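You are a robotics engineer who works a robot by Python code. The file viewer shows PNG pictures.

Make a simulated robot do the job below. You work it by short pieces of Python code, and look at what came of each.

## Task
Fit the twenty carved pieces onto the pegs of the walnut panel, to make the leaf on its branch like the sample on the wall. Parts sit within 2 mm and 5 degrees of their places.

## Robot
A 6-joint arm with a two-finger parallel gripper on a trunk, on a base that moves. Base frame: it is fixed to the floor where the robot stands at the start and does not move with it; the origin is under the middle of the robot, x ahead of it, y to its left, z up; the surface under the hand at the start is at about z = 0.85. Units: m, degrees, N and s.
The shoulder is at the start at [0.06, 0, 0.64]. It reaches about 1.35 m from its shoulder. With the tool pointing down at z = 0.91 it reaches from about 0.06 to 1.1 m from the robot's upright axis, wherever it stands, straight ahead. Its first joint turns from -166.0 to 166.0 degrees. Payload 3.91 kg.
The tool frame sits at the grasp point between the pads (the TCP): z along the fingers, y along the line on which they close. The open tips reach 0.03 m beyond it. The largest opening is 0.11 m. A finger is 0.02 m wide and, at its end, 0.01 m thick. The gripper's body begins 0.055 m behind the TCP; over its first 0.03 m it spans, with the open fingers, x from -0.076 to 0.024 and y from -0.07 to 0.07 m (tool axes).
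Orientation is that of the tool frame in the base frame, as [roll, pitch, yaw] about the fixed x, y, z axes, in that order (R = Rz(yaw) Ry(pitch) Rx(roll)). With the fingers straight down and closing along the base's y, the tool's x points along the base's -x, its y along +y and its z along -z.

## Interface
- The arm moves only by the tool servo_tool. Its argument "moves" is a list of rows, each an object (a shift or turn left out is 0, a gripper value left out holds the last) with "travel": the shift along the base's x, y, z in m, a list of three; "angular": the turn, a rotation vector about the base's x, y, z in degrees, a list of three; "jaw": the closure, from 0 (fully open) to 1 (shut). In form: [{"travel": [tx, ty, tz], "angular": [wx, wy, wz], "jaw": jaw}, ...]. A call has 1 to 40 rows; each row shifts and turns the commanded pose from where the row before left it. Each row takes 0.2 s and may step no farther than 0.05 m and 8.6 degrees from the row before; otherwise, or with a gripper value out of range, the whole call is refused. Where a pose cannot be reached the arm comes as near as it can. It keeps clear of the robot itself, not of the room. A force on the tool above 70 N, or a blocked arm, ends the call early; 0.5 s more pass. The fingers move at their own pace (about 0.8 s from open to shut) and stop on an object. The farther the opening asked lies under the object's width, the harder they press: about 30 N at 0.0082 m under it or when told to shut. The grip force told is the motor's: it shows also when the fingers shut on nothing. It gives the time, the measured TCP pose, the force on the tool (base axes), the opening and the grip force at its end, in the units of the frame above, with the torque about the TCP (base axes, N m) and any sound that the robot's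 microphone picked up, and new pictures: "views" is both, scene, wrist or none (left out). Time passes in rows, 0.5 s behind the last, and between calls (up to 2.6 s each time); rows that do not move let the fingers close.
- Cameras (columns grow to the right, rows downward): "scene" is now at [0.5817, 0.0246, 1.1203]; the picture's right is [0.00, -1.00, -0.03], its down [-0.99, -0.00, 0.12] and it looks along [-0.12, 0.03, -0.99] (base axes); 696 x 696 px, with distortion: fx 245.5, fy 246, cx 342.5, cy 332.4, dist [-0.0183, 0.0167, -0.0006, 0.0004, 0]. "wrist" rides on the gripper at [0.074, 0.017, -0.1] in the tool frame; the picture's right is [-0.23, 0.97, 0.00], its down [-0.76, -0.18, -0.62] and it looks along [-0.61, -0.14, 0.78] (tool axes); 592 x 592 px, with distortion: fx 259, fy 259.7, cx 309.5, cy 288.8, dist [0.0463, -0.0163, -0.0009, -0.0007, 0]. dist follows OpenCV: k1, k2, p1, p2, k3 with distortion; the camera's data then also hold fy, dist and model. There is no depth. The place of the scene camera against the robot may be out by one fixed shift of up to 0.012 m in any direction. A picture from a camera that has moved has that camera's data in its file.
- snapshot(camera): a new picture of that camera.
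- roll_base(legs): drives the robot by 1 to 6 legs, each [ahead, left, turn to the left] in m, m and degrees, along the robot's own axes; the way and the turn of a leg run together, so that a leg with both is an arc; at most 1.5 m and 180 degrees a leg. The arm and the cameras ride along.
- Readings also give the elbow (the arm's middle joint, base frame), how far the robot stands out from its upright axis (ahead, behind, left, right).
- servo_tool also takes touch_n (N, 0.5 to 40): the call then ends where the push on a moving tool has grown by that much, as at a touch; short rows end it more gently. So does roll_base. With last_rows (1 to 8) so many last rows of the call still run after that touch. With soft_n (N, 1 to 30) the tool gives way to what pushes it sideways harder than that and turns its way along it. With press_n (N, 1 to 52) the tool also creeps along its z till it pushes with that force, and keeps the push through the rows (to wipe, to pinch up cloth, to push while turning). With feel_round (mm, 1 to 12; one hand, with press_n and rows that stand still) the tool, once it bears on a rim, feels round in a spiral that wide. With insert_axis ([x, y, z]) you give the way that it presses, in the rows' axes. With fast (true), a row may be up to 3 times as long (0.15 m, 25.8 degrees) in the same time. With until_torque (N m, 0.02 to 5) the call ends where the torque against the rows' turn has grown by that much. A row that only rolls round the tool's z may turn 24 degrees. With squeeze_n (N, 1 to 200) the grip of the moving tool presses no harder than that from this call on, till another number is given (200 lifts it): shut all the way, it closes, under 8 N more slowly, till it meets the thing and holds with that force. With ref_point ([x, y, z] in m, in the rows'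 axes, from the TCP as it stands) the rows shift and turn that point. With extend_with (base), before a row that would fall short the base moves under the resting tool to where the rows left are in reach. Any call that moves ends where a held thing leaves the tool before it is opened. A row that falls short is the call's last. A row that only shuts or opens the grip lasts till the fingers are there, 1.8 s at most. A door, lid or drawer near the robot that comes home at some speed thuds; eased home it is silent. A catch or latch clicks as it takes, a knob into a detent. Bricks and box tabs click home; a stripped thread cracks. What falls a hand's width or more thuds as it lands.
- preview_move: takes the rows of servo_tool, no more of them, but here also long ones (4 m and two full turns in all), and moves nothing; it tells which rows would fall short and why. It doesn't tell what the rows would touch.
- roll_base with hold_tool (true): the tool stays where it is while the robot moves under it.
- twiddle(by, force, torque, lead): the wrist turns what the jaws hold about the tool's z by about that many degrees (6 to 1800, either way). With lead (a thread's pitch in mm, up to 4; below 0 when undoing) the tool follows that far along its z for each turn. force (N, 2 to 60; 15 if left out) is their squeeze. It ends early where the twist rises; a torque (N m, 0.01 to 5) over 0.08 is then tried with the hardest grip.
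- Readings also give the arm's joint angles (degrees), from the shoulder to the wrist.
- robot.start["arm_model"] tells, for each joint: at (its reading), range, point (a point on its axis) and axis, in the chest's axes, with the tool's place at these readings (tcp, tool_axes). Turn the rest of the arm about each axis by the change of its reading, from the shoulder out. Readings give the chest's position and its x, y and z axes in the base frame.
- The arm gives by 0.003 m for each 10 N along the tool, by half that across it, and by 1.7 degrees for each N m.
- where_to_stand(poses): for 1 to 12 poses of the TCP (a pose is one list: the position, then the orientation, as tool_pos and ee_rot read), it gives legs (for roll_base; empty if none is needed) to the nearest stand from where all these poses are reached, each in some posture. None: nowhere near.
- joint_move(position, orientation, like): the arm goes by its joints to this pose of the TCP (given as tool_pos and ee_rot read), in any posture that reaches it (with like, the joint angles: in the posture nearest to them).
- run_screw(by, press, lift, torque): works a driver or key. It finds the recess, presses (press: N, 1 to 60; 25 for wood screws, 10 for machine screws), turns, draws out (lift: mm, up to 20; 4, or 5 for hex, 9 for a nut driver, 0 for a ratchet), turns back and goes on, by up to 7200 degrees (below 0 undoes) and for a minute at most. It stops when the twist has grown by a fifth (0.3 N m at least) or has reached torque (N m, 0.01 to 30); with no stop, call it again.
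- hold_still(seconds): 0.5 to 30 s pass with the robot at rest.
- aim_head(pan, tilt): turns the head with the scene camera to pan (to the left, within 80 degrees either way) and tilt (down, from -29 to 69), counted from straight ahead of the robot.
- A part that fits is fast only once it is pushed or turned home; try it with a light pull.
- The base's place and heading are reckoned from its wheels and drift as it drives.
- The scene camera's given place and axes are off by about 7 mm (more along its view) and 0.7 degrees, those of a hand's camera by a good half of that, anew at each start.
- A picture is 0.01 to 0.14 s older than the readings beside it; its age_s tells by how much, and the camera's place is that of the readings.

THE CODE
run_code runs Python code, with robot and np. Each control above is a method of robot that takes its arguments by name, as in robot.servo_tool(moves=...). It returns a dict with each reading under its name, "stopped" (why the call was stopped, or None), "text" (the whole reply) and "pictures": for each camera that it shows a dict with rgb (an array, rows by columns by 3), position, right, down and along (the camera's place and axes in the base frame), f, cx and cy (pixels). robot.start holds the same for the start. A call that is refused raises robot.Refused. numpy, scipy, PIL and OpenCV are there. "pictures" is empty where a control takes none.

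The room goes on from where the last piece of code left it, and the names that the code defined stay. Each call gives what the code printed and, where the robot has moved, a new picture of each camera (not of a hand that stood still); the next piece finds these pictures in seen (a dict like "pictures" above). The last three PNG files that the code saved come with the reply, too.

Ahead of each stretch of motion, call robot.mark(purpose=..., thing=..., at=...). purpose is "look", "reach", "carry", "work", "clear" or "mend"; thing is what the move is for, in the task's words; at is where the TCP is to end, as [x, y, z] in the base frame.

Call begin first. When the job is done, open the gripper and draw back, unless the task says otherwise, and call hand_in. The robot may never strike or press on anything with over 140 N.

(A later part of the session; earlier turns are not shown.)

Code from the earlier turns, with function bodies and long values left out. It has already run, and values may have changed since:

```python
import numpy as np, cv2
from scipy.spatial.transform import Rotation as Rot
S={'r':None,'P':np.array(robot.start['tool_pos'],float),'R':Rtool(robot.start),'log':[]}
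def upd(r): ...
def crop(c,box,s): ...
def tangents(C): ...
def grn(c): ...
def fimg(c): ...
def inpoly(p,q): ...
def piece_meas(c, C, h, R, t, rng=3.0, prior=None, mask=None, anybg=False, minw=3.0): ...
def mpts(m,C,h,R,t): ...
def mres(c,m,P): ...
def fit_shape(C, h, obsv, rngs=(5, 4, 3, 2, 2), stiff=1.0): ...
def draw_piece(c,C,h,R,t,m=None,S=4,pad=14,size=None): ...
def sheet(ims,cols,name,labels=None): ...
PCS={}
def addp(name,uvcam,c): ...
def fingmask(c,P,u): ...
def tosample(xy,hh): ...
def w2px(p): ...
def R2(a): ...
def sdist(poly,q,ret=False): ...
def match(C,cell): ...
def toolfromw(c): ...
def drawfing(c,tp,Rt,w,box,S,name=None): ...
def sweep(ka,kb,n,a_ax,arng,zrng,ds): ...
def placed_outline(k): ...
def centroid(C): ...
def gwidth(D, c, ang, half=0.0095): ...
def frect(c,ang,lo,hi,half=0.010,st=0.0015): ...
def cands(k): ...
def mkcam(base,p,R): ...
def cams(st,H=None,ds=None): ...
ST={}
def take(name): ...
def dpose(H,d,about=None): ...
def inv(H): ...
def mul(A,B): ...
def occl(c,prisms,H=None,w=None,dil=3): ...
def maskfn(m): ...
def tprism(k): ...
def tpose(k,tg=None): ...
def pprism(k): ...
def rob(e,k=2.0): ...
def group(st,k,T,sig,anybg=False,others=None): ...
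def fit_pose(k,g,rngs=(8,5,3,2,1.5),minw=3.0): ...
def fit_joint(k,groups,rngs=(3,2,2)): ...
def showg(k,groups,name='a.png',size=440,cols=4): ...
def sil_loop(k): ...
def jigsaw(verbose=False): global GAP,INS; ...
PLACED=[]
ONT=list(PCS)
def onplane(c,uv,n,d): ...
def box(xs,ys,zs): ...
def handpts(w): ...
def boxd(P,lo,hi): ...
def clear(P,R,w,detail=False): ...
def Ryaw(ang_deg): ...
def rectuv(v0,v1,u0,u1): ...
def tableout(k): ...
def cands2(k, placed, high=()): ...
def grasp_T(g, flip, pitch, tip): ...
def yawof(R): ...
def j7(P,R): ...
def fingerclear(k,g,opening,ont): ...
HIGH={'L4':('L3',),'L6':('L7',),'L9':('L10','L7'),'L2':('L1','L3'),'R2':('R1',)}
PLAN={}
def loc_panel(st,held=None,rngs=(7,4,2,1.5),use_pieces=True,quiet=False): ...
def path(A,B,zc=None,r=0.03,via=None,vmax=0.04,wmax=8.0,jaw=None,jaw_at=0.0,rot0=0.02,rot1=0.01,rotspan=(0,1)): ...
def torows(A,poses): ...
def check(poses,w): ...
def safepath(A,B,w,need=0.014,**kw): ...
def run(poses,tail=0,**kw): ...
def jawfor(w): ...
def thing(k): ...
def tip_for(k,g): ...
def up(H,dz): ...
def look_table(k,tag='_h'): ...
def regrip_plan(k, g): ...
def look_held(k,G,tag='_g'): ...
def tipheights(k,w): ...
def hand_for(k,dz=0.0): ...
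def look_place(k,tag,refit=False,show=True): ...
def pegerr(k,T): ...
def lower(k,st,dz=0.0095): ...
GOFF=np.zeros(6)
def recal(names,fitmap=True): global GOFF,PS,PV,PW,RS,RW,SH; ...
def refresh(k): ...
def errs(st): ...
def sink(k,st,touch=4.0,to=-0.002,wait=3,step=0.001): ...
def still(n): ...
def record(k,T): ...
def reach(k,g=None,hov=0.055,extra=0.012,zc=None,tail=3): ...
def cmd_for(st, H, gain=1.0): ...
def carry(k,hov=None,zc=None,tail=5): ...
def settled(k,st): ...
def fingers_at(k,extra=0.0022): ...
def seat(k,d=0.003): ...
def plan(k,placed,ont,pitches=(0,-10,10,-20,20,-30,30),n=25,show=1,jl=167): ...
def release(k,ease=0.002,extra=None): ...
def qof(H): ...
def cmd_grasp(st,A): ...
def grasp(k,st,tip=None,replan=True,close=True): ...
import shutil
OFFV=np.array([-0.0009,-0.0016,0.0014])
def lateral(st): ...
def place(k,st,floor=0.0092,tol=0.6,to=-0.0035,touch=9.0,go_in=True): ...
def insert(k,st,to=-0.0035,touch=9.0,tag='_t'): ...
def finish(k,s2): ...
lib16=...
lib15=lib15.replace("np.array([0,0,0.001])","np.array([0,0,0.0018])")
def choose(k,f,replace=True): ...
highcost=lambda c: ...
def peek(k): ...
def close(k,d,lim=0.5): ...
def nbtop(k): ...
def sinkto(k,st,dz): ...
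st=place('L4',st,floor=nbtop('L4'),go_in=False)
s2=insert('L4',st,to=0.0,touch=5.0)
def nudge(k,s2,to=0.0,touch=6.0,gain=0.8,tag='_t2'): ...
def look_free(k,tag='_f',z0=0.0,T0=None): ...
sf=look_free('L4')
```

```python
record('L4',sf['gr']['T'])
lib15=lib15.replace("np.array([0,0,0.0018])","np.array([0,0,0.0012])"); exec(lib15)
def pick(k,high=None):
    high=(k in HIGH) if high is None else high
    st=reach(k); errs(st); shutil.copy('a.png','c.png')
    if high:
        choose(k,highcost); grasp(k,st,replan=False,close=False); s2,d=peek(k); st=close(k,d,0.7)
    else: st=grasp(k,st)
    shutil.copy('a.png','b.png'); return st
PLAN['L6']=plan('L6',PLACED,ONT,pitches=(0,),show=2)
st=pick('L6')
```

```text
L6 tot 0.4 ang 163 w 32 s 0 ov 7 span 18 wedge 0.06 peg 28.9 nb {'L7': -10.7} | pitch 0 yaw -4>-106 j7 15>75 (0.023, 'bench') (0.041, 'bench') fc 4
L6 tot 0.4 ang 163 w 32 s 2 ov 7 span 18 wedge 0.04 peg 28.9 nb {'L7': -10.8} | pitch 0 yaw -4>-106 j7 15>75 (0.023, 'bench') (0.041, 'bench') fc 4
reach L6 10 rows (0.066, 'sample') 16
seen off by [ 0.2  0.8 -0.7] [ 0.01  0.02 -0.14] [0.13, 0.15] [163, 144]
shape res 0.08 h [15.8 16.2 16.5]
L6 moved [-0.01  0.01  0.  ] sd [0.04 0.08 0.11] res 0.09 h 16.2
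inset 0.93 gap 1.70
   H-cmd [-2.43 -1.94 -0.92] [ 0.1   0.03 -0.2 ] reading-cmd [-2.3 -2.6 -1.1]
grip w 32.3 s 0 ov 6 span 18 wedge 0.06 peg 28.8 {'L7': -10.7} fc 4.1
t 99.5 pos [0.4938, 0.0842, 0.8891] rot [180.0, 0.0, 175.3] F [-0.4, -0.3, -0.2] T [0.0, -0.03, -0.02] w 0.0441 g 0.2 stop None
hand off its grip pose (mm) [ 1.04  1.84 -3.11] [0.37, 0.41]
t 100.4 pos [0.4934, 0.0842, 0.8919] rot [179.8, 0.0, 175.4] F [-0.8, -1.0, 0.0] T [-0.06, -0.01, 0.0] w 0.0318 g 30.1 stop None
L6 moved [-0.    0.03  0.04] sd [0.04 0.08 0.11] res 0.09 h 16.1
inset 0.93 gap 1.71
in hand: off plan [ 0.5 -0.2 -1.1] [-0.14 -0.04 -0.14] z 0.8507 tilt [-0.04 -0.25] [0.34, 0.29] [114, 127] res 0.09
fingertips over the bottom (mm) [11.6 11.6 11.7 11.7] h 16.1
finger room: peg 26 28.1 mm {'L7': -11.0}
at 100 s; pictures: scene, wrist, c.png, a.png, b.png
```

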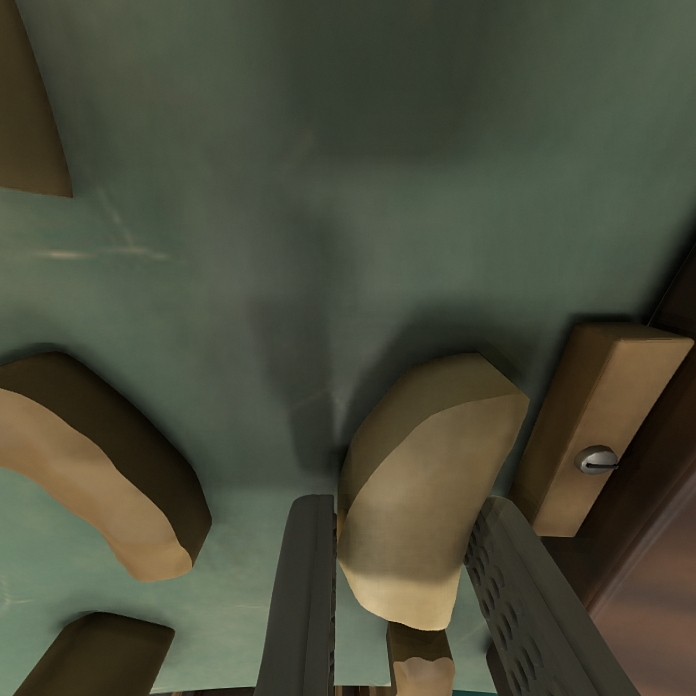

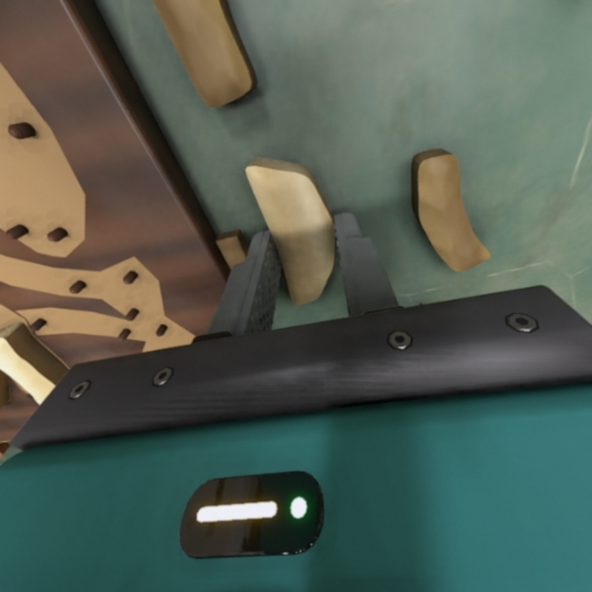

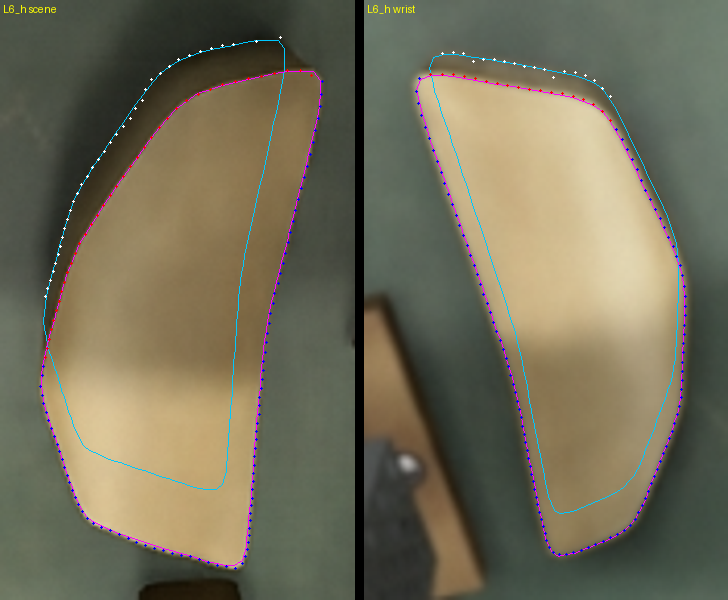

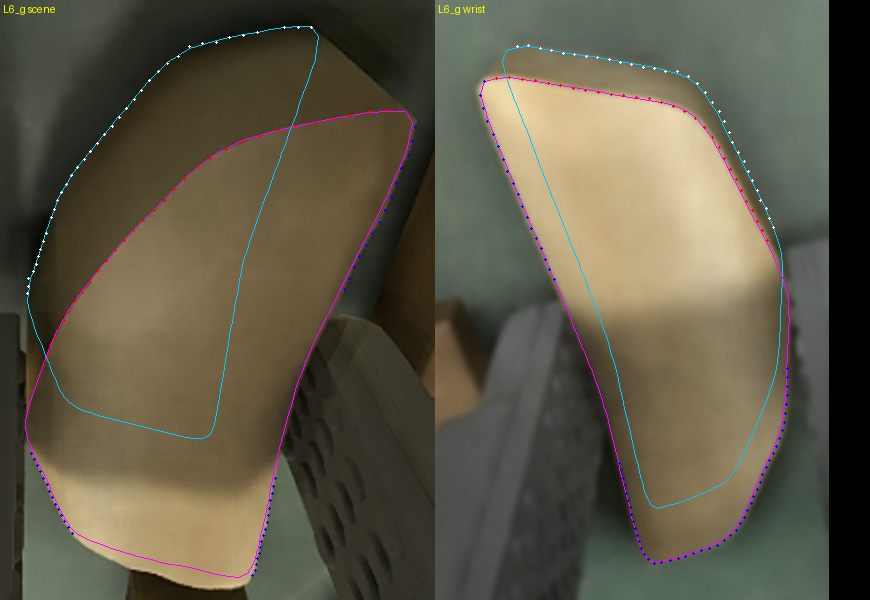

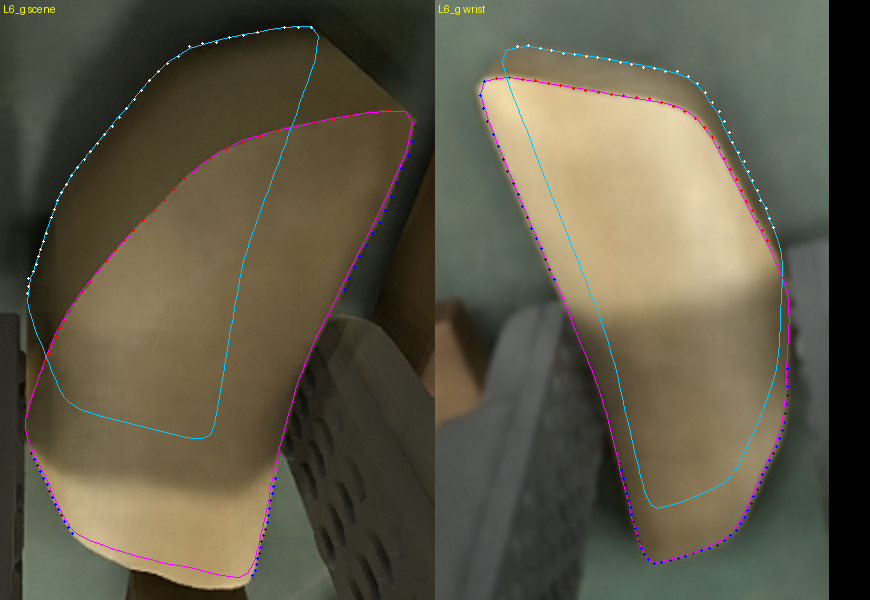

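```python
def errs(st,learn=True):
    global OFFV
    e=st['H'][0]-st['cmd'][0]+(0 if 'ME' in st else GOFF[:3])
    if learn: OFFV=0.65*OFFV+0.35*e
    print('   H-cmd',(e*1e3).round(1),'OFFV',(OFFV*1e3).round(1))
lib15=lib15.replace("np.array([0,0,0.0012])","np.array([0,0,0.6*e[2]+0.4*OFFV[2]-0.0002])"); exec(lib15)
OFFV[2]=-0.0005; errs(st)
st=carry('L6')
st=place('L6',st,floor=nbtop('L6'),go_in=False)
if lateral(st)<1.0: s2=insert('L6',st,to=0.0,touch=7.0)
```

```text
H-cmd [ 0.  -1.4 -1.5] OFFV [-0.6 -1.5 -0.9]
carry L6 16 rows (0.049, 'bench') 76
t 104.7 pos [0.47, -0.249, 0.9327] rot [-179.8, -0.3, 73.2] F [-0.6, 0.0, 0.4] T [0.02, 0.0, -0.02] w 0.0318 g 29.8 stop None
loc L6_p d [-1.3 -0.6 -0.1  0.1 -0.6 -0.8] sd [0.05 0.05 0.05] ds [ 0.08 -0.05 -0.06] [(348, 0.07), (186, 0.07), (313, 0.56)]
 piece in hand moved [ 0.17 -0.11 -0.01] [-0.09 -0.1   0.07] [0.15, 0.13] [117, 127]
 holes off pegs (mm) [[0.8, -3.83, 23.74], [0.63, -3.78, 23.64]] yaw -0.28
   H-cmd [-0.  -5.4  0.2] OFFV [-0.4 -2.9 -0.5]
loc L6_q0 d [-1.1 -0.9 -0.1  0.2 -0.5  0.5] sd [0.05 0.05 0.05] ds [ 0.11 -0.01 -0.04] [(342, 0.08), (181, 0.08), (322, 0.55)]
 piece in hand moved [ 0.04 -0.   -0.03] [-0.03 -0.04  0.01] [0.15, 0.12] [118, 125]
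 holes off pegs (mm) [[-0.02, 0.11, 19.01], [0.11, 0.07, 19.22]] yaw 0.21
not inserted
t 108.0 F [2.5, -0.9, 0.2] T [-0.03, -0.09, -0.04] stopped in row 8: the force on the tool changed by as much a 
loc L6_t d [-1.3 -1.4 -0.3  1.6 -0.1 -0. ] sd [0.04 0.04 0.04] ds [ 0.08  0.03 -0.05] [(238, 0.1), (168, 0.07), (284, 0.54)]
 piece in hand moved [ 0.04 -0.03 -0.03] [-0.02  0.04  0.05] [0.19, 0.13] [120, 126]
 holes off pegs (mm) [[-1.27, 0.45, 7.07], [-1.47, 0.51, 6.94]] yaw -0.33
 piece itself: [[-1.24, 0.43, 7.03], [-1.41, 0.48, 6.92]] tilt [-0.1 -0.1]
at 108 s; pictures: scene, wrist, a.png
```

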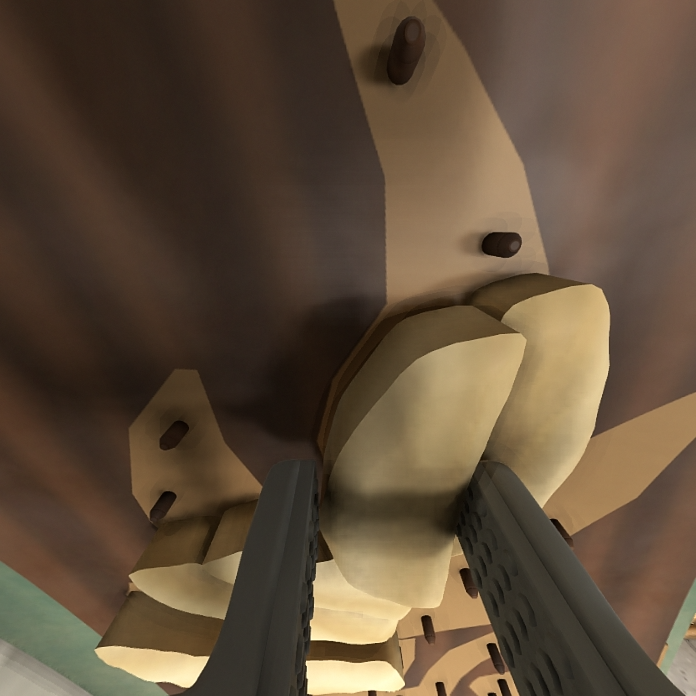

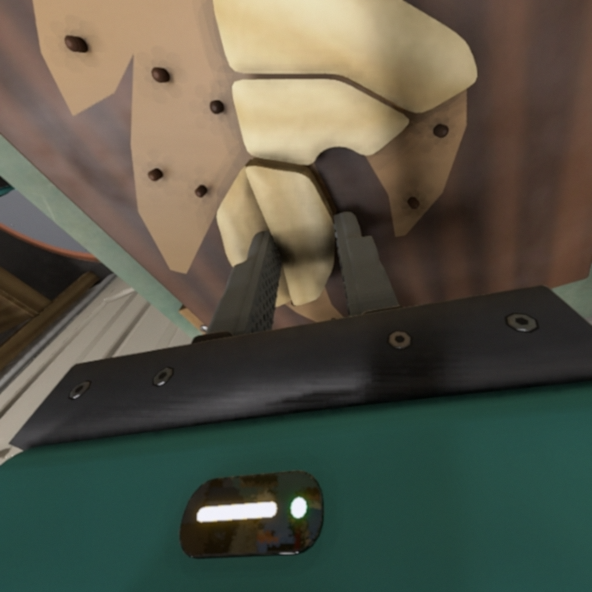

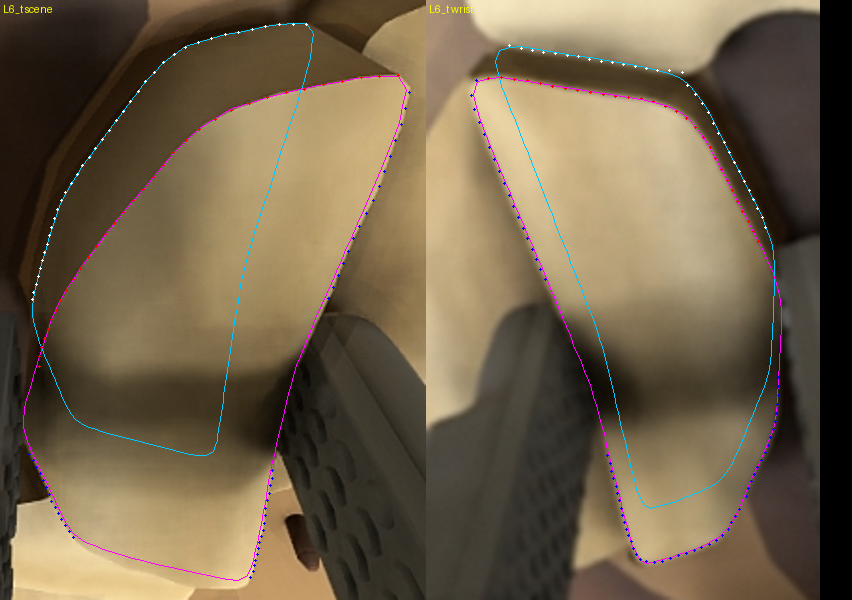

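```python
s3=nudge('L6',s2,gain=0.95)
```

```text
t 110.5 F [1.4, 1.7, 0.8] T [0.04, 0.0, -0.02] stopped in row 10: the force on the tool changed by as much 
loc L6_t2 d [-0.9 -0.6  0.   1.1 -0.1  0.6] sd [0.04 0.04 0.04] ds [ 0.08  0.05 -0.01] [(210, 0.08), (166, 0.07), (284, 0.61)]
 piece in hand moved [ 0.07  0.05 -0.04] [ 0.07 -0.03  0.05] [0.22, 0.12] [120, 118]
 holes off pegs (mm) [[-0.1, 0.08, 4.78], [-0.29, 0.13, 4.64]] yaw -0.30
 piece itself: [[-0.05, 0.13, 4.76], [-0.21, 0.18, 4.58]] tilt [-0.  -0.3]
at 110 s; pictures: scene, wrist, a.png
```

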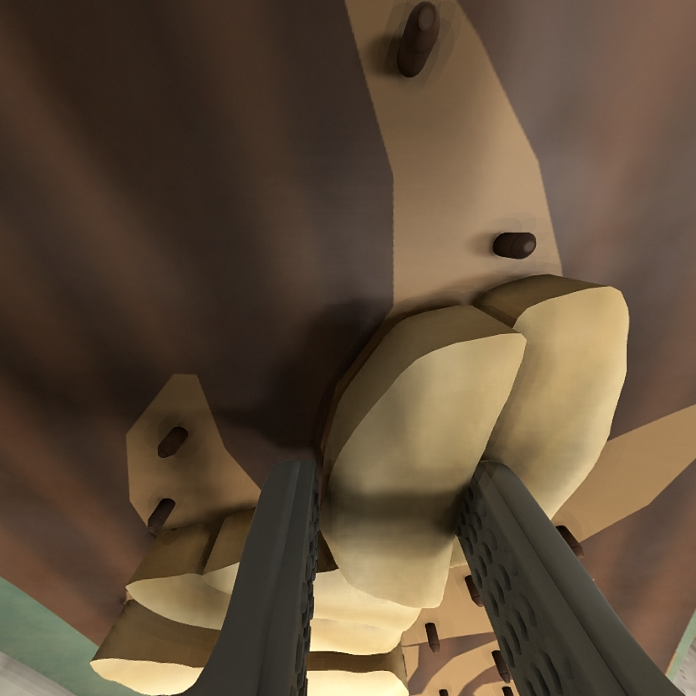

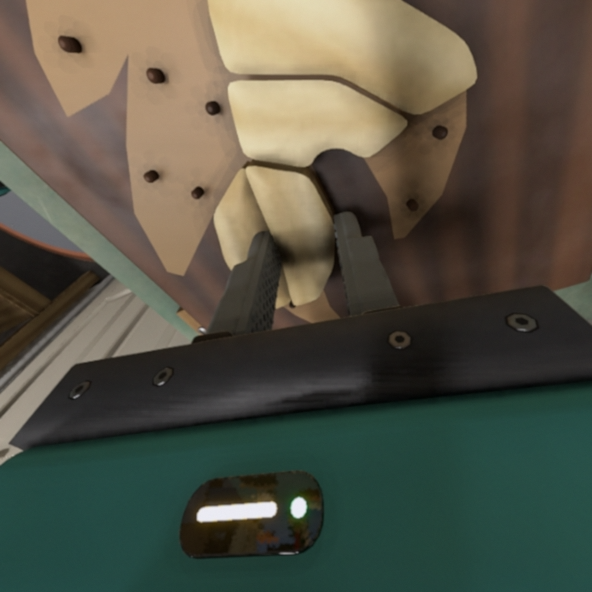

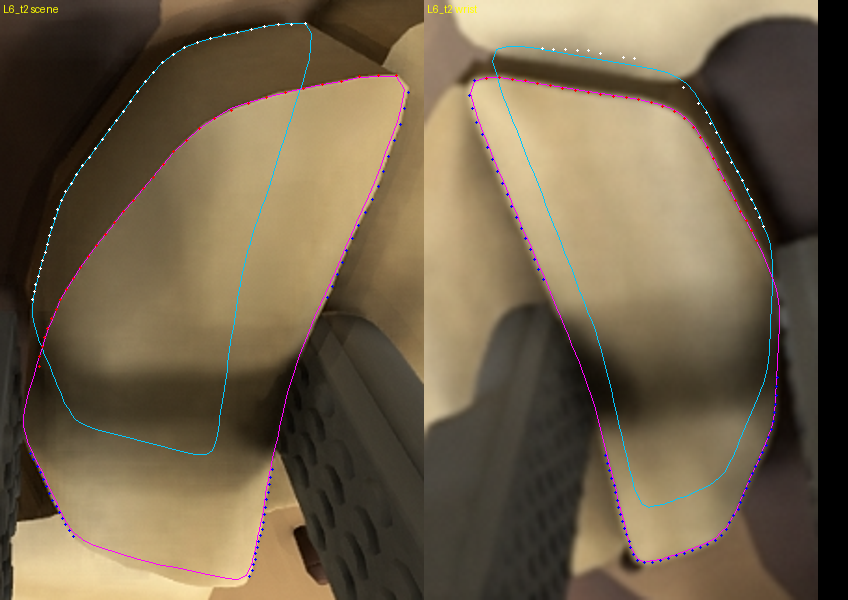

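```python
release('L6',ease=0.0006); sf=look_free('L6')
```

```text
t 111.1 pos [0.4691, -0.2451, 0.9157] rot [-179.6, -0.3, 73.2] F [0.1, 0.3, -0.8] T [-0.01, 0.0, -0.02] w 0.0386 g 0.2 stop None
 from 0.0 -> [[-0.16, 0.01, -0.6], [-0.45, 0.1, -0.65]] tilt [ 0.2 -0.1] inliers 262 [0.25, 0.1]
 from 0.004 -> [[0.25, 0.24, 1.63], [-0.3, 0.41, 1.33]] tilt [ 0.3 -0.6] inliers 104 [0.87, 0.58]
at 111 s; pictures: scene, wrist, a.png
```

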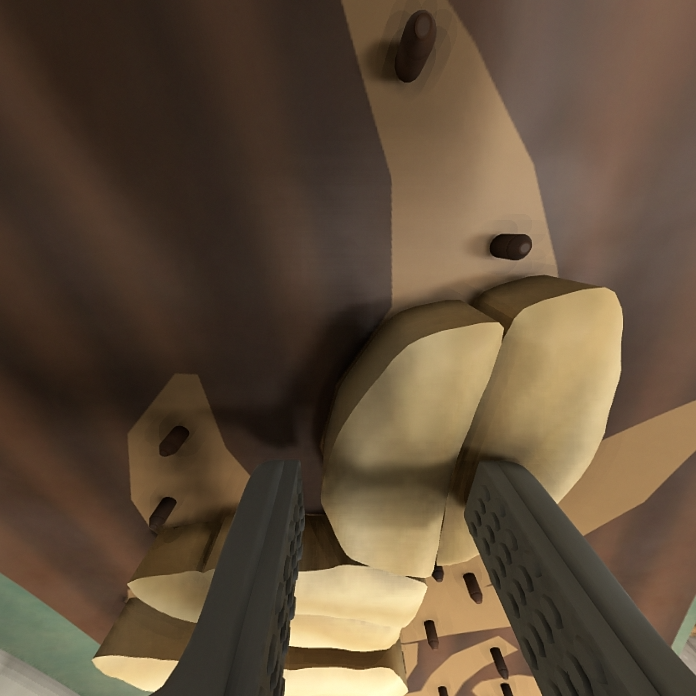

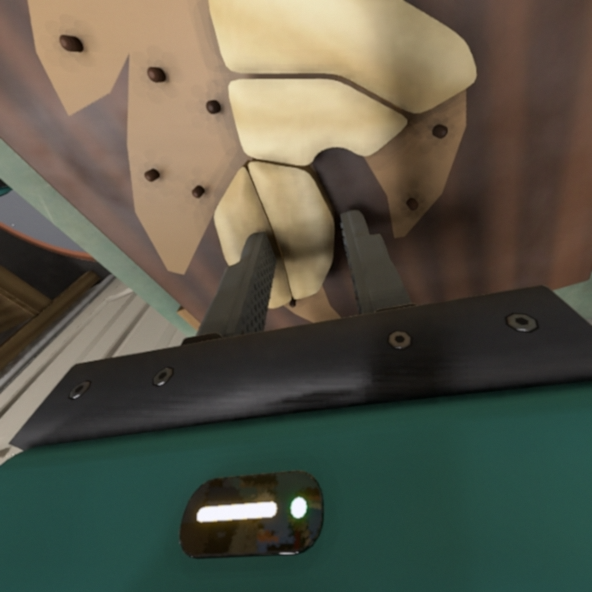

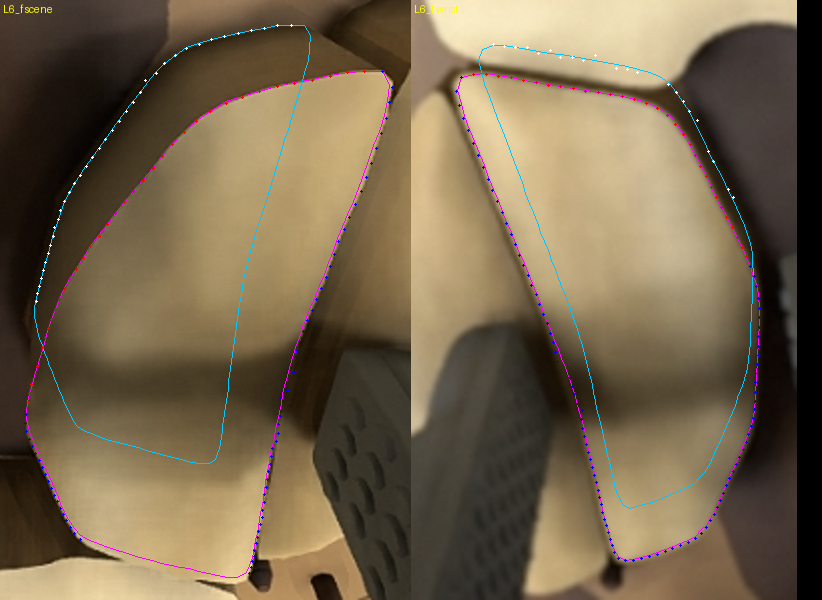

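```python
def record(k,T):
    p=PCS[k]; a=np.arctan2(T[1][1,0],T[1][0,0]); a=p['tg'][2]+(a-p['tg'][2]+np.pi)%(2*np.pi)-np.pi
    p['fix']=np.r_[T[0][:2],a]; p['at']=up(tpose(k,p['fix']),-0.0005)
    if k not in PLACED: PLACED.append(k)
    jigsaw()
for j in PLACED: PCS[j]['at']=up(tpose(j,PCS[j]['fix']),-0.0005)
record('L6',sf['gr']['T'])
def partR(R,g=0.7): return Rot.from_rotvec(g*Rot.from_matrix(R@S['R'].T).as_rotvec()).as_matrix()@S['R']
def stage(k,st,dz,tag,tail=2):
    Cm=cmd_for(st,hand_for(k,dz),1.0); d=(Cm[0]-S['P'])*[1,1,0]; d=d*min(0.35,0.001/max(np.linalg.norm(d),1e-9)); P=Cm[0]-d; R=partR(Cm[1])
    n=max(int(np.ceil((S['P'][2]-P[2])/0.004)),1); zs=np.linspace(S['P'][2],P[2],n+2)[1:]
    run([(np.r_[P[:2],z],R,None) for z in zs],tail=tail,**({'touch_n':6.0} if dz<nbtop(k)-0.001 else {})); return look_place(k,tag,show=False)
def setdown(k,st):
    nt=nbtop(k)
    if nt>0.01 and lateral(st)>1.3: st=stage(k,st,nt,'_q')
    if lateral(st)>1.6 and nt>0.01: st=stage(k,st,nt-0.001,'_q2')
    if lateral(st)>0.6 or nt>0.01: st=stage(k,st,0.0088,'_r')
    if lateral(st)>1.5: st=stage(k,st,0.0082,'_r2')
    if lateral(st)>1.5: print('not inserted'); return st
    return insert(k,st,to=0.0,touch=7.0) if k in HIGH else insert(k,st,to=-0.0035)
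lib16=lib16.replace("Cm[0]-(Cm[0]-S['P'])*[.4,.4,0]","Cm[0]-(Cm[0]-S['P'])*[.25,.25,0]").replace("zs=[z0-0.0007]","zs=[z0-0.0003,z0-0.0008]"); exec(lib16)
PLAN['L2']=plan('L2',PLACED,ONT,pitches=(0,),show=2)
st=reach('L2'); errs(st); print(S['r']['stands out'])
```

```text
L2 tot 1.1 ang 58 w 24 s 0 ov 18 span 19 wedge 0.03 peg 47.0 nb {'L1': -10.6, 'L3': -10.4} | pitch 0 yaw -180>-31 j7 -146>13 (0.02, 'back') (0.03, 'sample') fc 13
L2 tot 1.1 ang 59 w 25 s 0 ov 16 span 19 wedge 0.05 peg 47.2 nb {'L1': -10.5, 'L3': -10.7} | pitch 0 yaw -178>-30 j7 -148>11 (0.02, 'back') (0.029, 'sample') fc 13
reach L2 39 rows (0.02, 'back') 147
seen off by [ 0.1  0.7 -1. ] [-0.11 -0.25 -0.21] [0.44, 0.23] [155, 149]
shape res 0.09 h [15.9 16.3 17. ]
L2 moved [-0.4   0.23  0.21] sd [0.11 0.05 0.05] res 0.05 h 16.3
inset 0.92 gap 1.65
   H-cmd [-3.7 -3.2 -1.2] OFFV [-1.5 -3.  -0.7]
[0.743, 0.305, 0.445, 0.305]
at 121 s; pictures: scene, wrist, a.png
```

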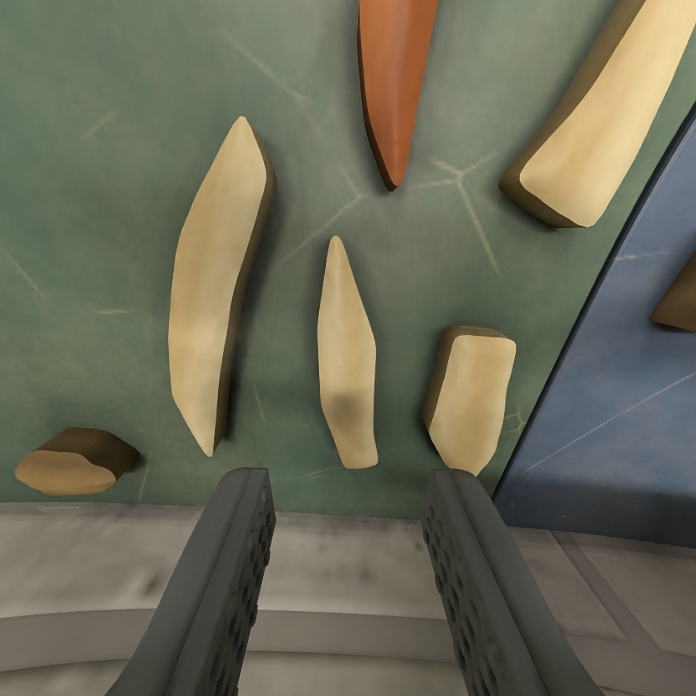

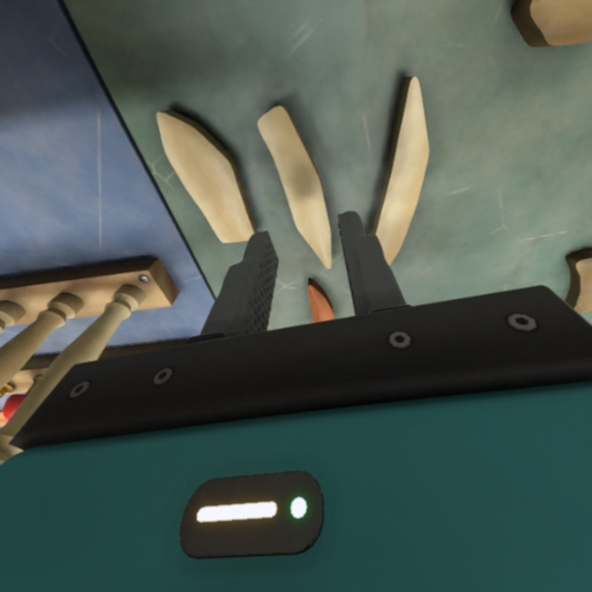

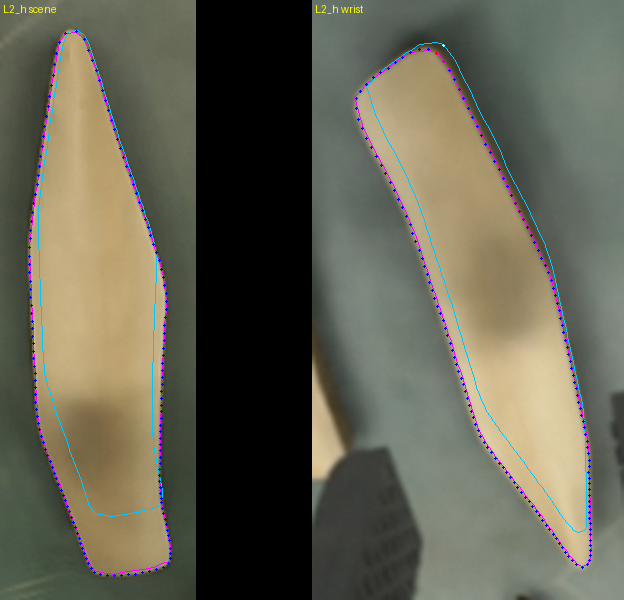

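```python
def addview(k,st,show=None):
    p=PCS[k]; gr=group(st,k,(p['t'],p['R']),[.002,.002,.001,.004,.004,.01]); fit_pose(k,gr)
    e=fit_joint(k,p['groups']+[gr],rngs=(6,4,3,2)); print(k,'res %.2f'%e,[len(m) for m in gr['Ms']],'h',(np.percentile(p['h'],[0,50,100])*1e3).round(1)); return gr
for j in ['L11','L10']: addview(j,st)
jigsaw(['L11','L10'])
k='L2'; choose(k,highcost); grasp(k,st,replan=False,close=False); s2,d=peek(k); st=close(k,d,0.7); errs(st); shutil.copy('a.png','b.png')
st=carry('L2')
```

```text
L11 res 0.12 [157, 164] h [11.8 12.1 12.8]
L10 res 0.12 [272, 151] h [13.7 14.2 14.9]
L11 moved [ 0.24 -0.02 -0.52] sd [0.08 0.04 0.1 ] res 0.06 h 12.1
L10 moved [-0.01 -0.08 -0.04] sd [0.11 0.09 0.06] res 0.06 h 14.2
inset 0.92 gap 1.65
grip w 24.3 s 0 ov 18 span 18 wedge 0.03 peg 47.6 {'L1': -10.6, 'L3': -10.4} fc 12.6
t 121.9 pos [0.6442, 0.3795, 0.8943] rot [-179.6, 0.3, 1.1] F [0.2, 0.2, 0.6] T [-0.03, 0.0, 0.02] w 0.0358 g 0.0 stop None
hand off its grip pose (mm) [-1.52 -1.5   2.32] [0.18, 0.14]
t 122.9 pos [0.6453, 0.3785, 0.894] rot [-179.7, 0.3, 1.1] F [-0.1, -0.2, 0.0] T [0.04, -0.04, 0.0] w 0.0236 g 29.9 stop None
L2 moved [ 0.1  -0.02 -0.02] sd [0.09 0.04 0.04] res 0.06 h 16.3
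inset 0.92 gap 1.65
in hand: off plan [ 0.9  0.  -0.7] [ 0.83 -0.05 -0.33] z 0.8503 tilt [ 0.37 -1.03] [0.18, 0.12] [99, 107] res 0.09
fingertips over the bottom (mm) [12.4 12.4 12.1 12.1] h 16.3
finger room: peg 6 47.2 mm {'L1': -10.7, 'L3': -10.8}
   H-cmd [-1.7 -4.4  0.9] OFFV [-1.6 -3.5 -0.2]
carry L2 30 rows (0.018, 'back') 148
t 130.7 pos [0.5346, -0.1623, 0.9301] rot [179.2, -0.1, 149.5] F [-0.5, 0.4, -0.4] T [0.02, -0.01, 0.01] w 0.0236 g 30.1 stop None
loc L2_p d [-0.4 -1.4  0.3  0.9  0.1  0.5] sd [0.04 0.04 0.04] ds [ 0.02  0.1  -0.05] [(304, 0.06), (278, 0.05), (468, 0.34)]
 piece in hand moved [-0.39  0.33 -0.87] [-0.1  -0.45 -0.18] [0.36, 0.81] [107, 96]
 holes off pegs (mm) [[-1.87, -1.24, 19.5], [-1.83, -1.17, 19.35]] yaw -0.15
   H-cmd [-3.  -5.1 -0.5] OFFV [-2.1 -4.1 -0.3]
at 131 s; pictures: scene, wrist, b.png, a.png
```

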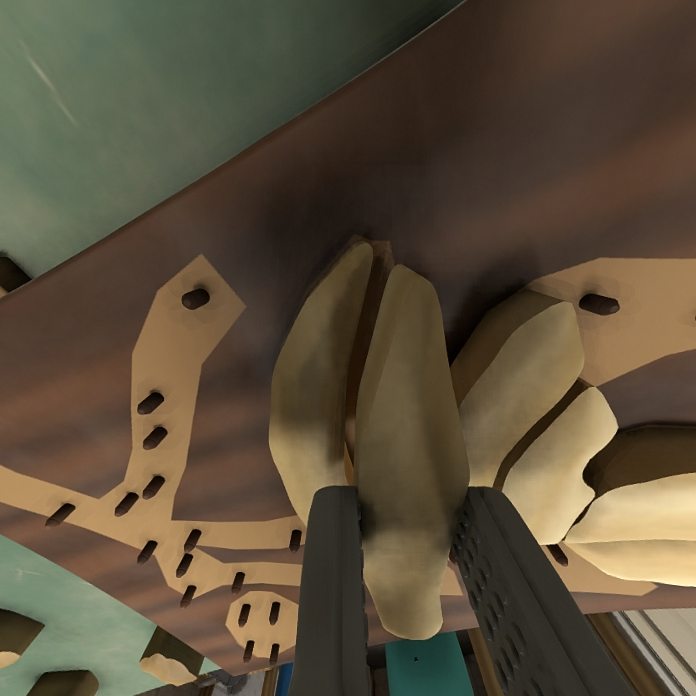

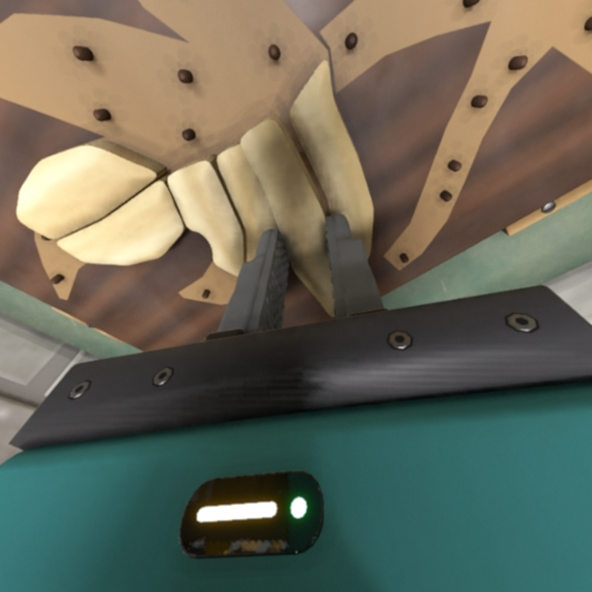

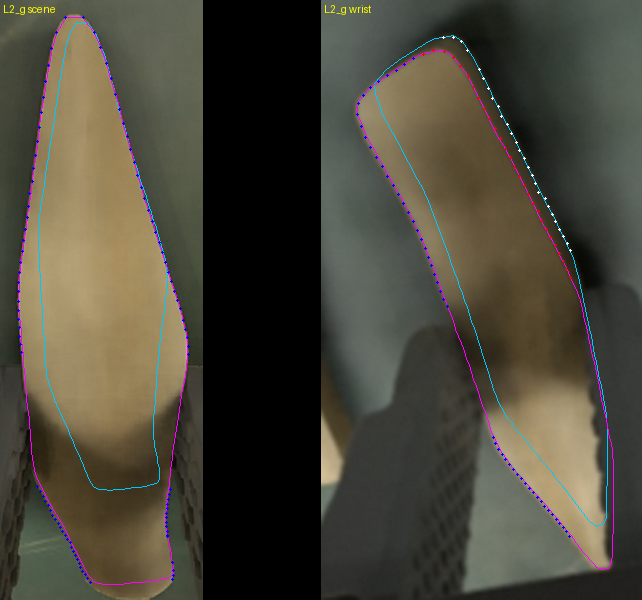

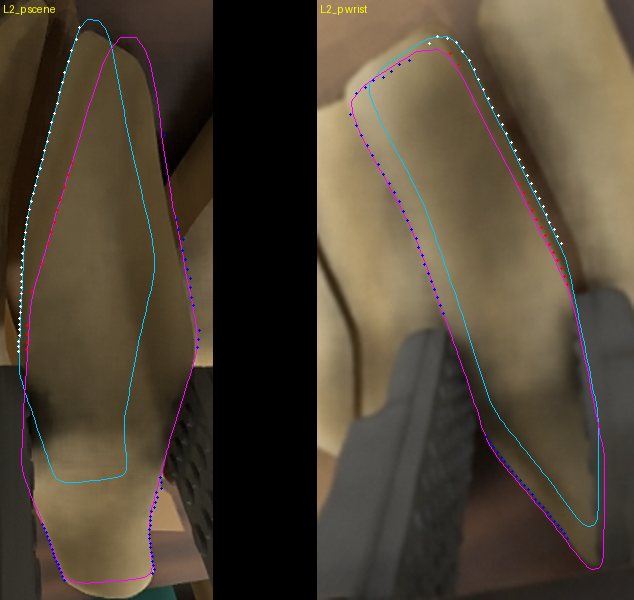

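```python
def inl(k,gr,th=0.7): return sum((np.abs(mres(c,m,mpts(m,PCS[k]['C'],PCS[k]['h'],gr['T'][1],gr['T'][0])))<th).sum() for (c,_,_),m in zip(gr['cams'],gr['Ms']) if len(m))
def refit_wide(k,st,G0,pits=np.arange(-9,9.1,1.5),dzs=(0,0.0015)):
    H=st['H']; out=[]; piv=H[0]+H[1]@np.array([0,0,0.028])
    for pit in pits:
        for dz in dzs:
            T=dpose(mul(H,G0),np.r_[0,0,-dz,H[1][:,1]*np.radians(pit)],about=piv)
            gr=group(st,k,T,[.001,.001,.0015,.02,.02,.01],anybg=True,others=[]); fit_pose(k,gr,rngs=(5,3,2,1.5)); out.append((inl(k,gr),gr))
    out.sort(key=lambda o:-o[0]); T0=mul(H,G0)
    for n,gr in out[:3]: print(n,gr['e'],'shift (tool)',(H[1].T@(gr['T'][0]-T0[0])*1e3).round(1),'turn (tool)',np.degrees(Rot.from_matrix(H[1].T@gr['T'][1]@T0[1].T@H[1]).as_rotvec()).round(1))
    showg(k,[out[0][1]],size=700); return out[0][1]
G0=mul(inv(ST['L2_g']['H']),ST['L2_g']['gr']['T'])
gr=refit_wide('L2',st,G0)
sheet([crop(ST['L2_g']['w'],(210,90,380,330),4),crop(st['w'],(210,90,380,330),4)],2,'b.png')
```

```text
207 [0.22, 0.32] shift (tool) [2.1 0.1 1. ] turn (tool) [-0.3 -1.  -0.3]
207 [0.19, 0.3] shift (tool) [2.1 0.1 1.1] turn (tool) [-0.3 -0.8 -0.2]
206 [0.2, 0.32] shift (tool) [2.1 0.1 1. ] turn (tool) [-0.3 -1.  -0.3]
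at 131 s; pictures: a.png, b.png
```

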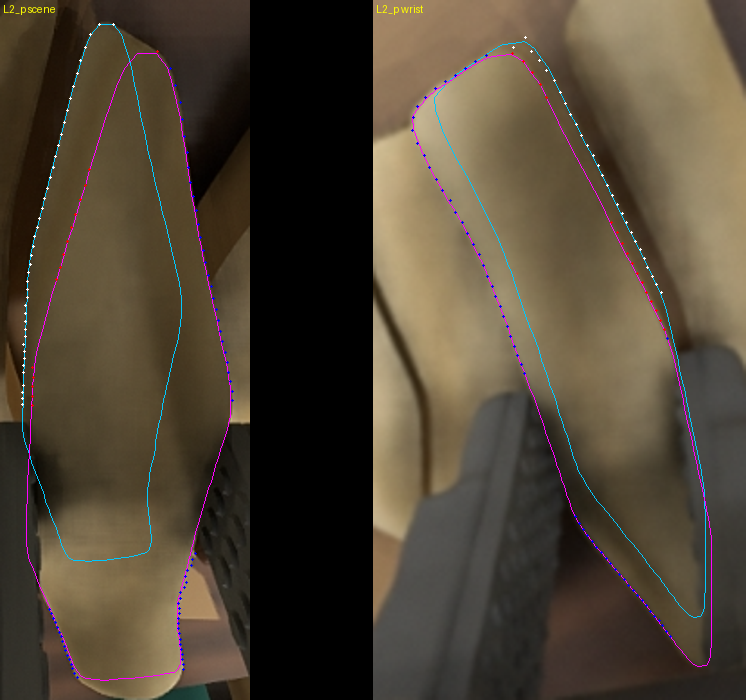

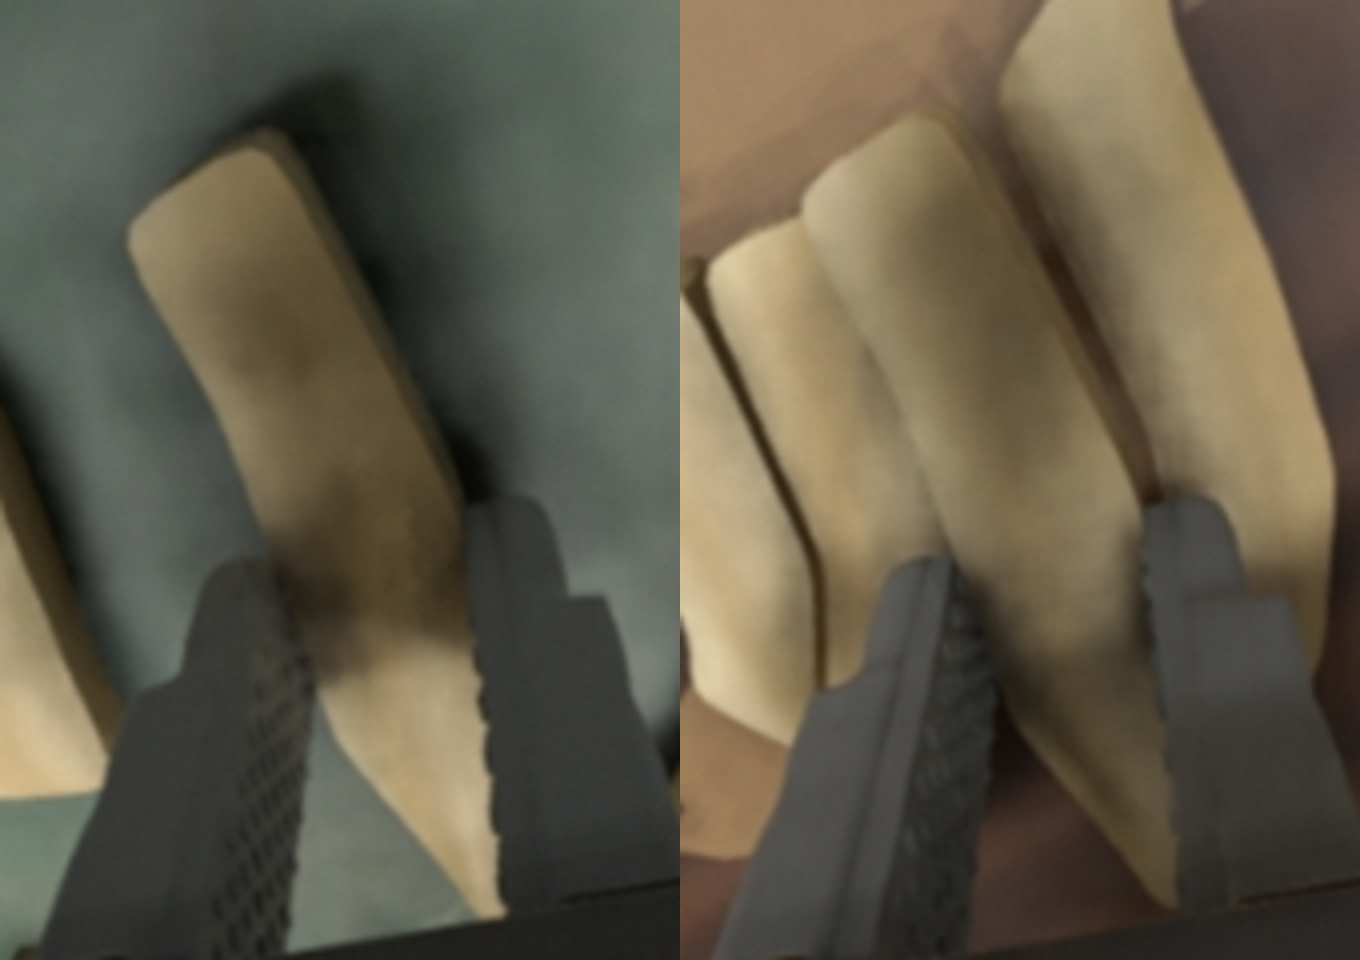

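```python
def look_place(k,tag,refit=False,show=True):
    p=PCS[k]; st=take(k+tag); loc_panel(st,held=(k,p['G'])); T=mul(st['H'],p['G'])
    gr=group(st,k,T,[.001,.001,.001,.006,.006,.01],anybg=True,others=[]); fit_pose(k,gr,rngs=(4,3,2,1.5))
    if max(e or 0 for e in gr['e'])>0.48 or np.linalg.norm(gr['T'][0]-T[0])>0.0008: gr=refit_wide(k,st,p['G'],pits=(-4,-2,0,2,4))
    T1=gr['T']; st['gr']=gr; tg=tpose(k); d=(T1[0]-T[0])*1e3; dr=np.degrees(Rot.from_matrix(T1[1]@T[1].T).as_rotvec())
    if refit or np.linalg.norm(d)>0.3: p['G']=mul(inv(st['H']),T1); T=T1
    st['err']=pegerr(k,T); print(' in hand moved',d.round(2),dr.round(1),gr['e'],'| holes off pegs',st['err'].round(2).tolist())
    if show: showg(k,[gr],size=600)
    return st
PCS['L2']['G']=mul(inv(st['H']),gr['T']); st['err']=pegerr('L2',gr['T']); print(st['err'],tipheights('L2',0.0236))
s2=setdown('L2',st)
```

```text
[[-3.1498 -0.3105 19.5066]
 [-3.2306 -0.4598 19.0209]] [13.2114 13.5913 12.9582 13.3381]
loc L2_q d [-0.1 -0.3 -0.1  0.  -0.2  0.1] sd [0.04 0.04 0.04] ds [-0.    0.09 -0.06] [(282, 0.06), (274, 0.06), (387, 0.36)]
 in hand moved [-0.04 -0.09 -0.03] [-0.2  0.2  0. ] [0.22, 0.38] | holes off pegs [[0.44, 1.61, 16.7], [0.48, 1.69, 16.52]]
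loc L2_q2 d [-1.  -0.  -0.5  0.9 -0.7  0.1] sd [0.04 0.04 0.04] ds [ 0.    0.09 -0.06] [(282, 0.05), (270, 0.05), (376, 0.37)]
 in hand moved [-0.   -0.11  0.01] [-0.3  0.1  0. ] [0.23, 0.34] | holes off pegs [[0.67, 0.22, 15.06], [0.72, 0.31, 14.89]]
loc L2_r d [-0.6 -0.6 -0.1 -0.4 -0.5 -0. ] sd [0.04 0.04 0.04] ds [-0.01  0.12 -0.06] [(271, 0.06), (260, 0.06), (342, 0.41)]
 in hand moved [-0.57 -0.17 -0.39] [-0.7  1.2 -0.3] [0.4, 0.14] | holes off pegs [[-0.8, 0.82, 8.76], [-0.8, 0.81, 9.0]]
t 135.5 F [0.3, -0.1, -0.1] T [-0.04, 0.0, -0.02] stopped in row 7: the force on the tool changed by as much a 
loc L2_t d [-0.9 -0.1 -0.1  1.2 -0.7  0.2] sd [0.04 0.04 0.03] ds [-0.01  0.22 -0.  ] [(253, 0.07), (242, 0.06), (308, 0.46)]
 in hand moved [ 0.08 -0.1  -0.07] [-0.3 -0.   0.1] [0.28, 0.18] | holes off pegs [[-0.31, -0.04, 4.6], [-0.29, -0.01, 4.66]]
 piece itself: [[-0.21, -0.11, 4.56], [-0.23, -0.14, 4.56]] tilt [0.4 0.8]
at 136 s; pictures: scene, wrist, a.png
```

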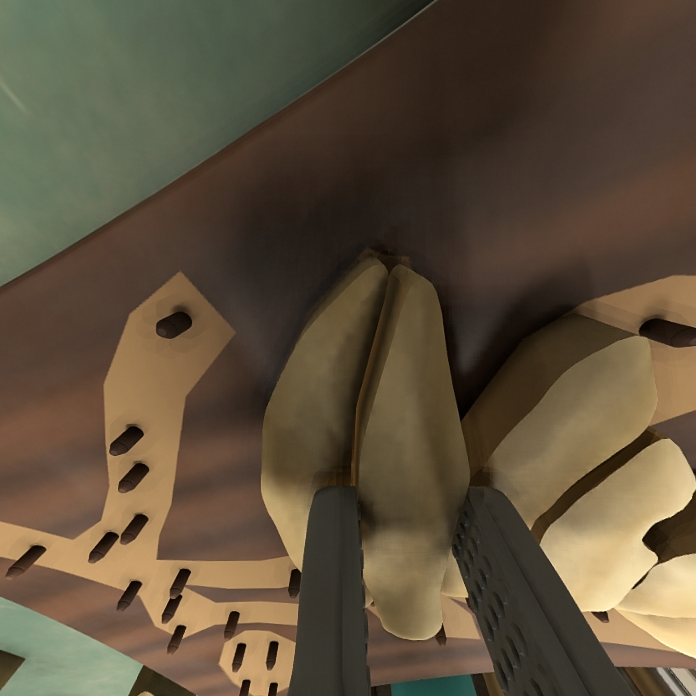

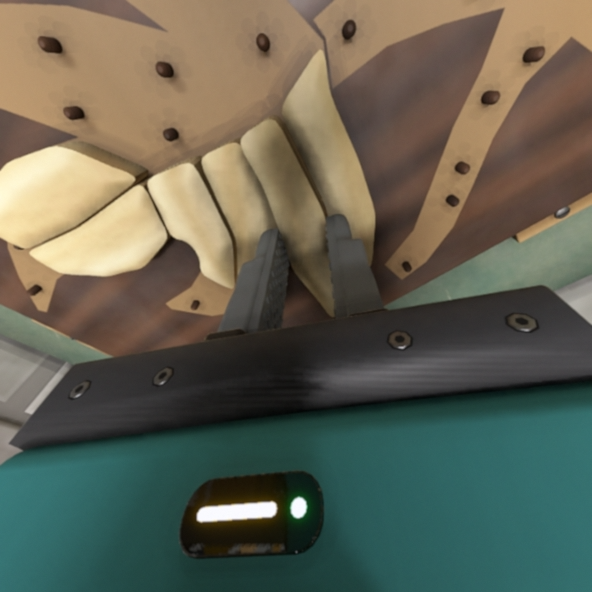

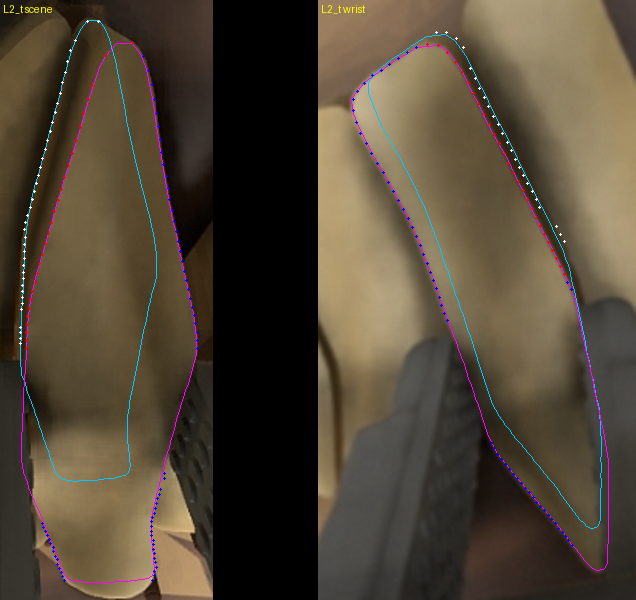

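```python
release('L2',ease=0.0004); sf=look_free('L2')
```

```text
t 136.2 pos [0.539, -0.1628, 0.9187] rot [178.4, -0.6, 149.5] F [0.2, -0.4, 0.2] T [0.0, -0.01, 0.0] w 0.0315 g 0.0 stop None
 from 0.0 -> [[-0.13, -0.14, -0.99], [-0.13, -0.15, -1.07]] tilt [0.6 1.2] inliers 280 [0.22, 0.16]
 from 0.004 -> [[-0.86, -0.75, -0.46], [-0.83, -0.71, -0.1]] tilt [2.9 3.7] inliers 220 [0.4, 0.34]
at 136 s; pictures: scene, wrist, a.png
```

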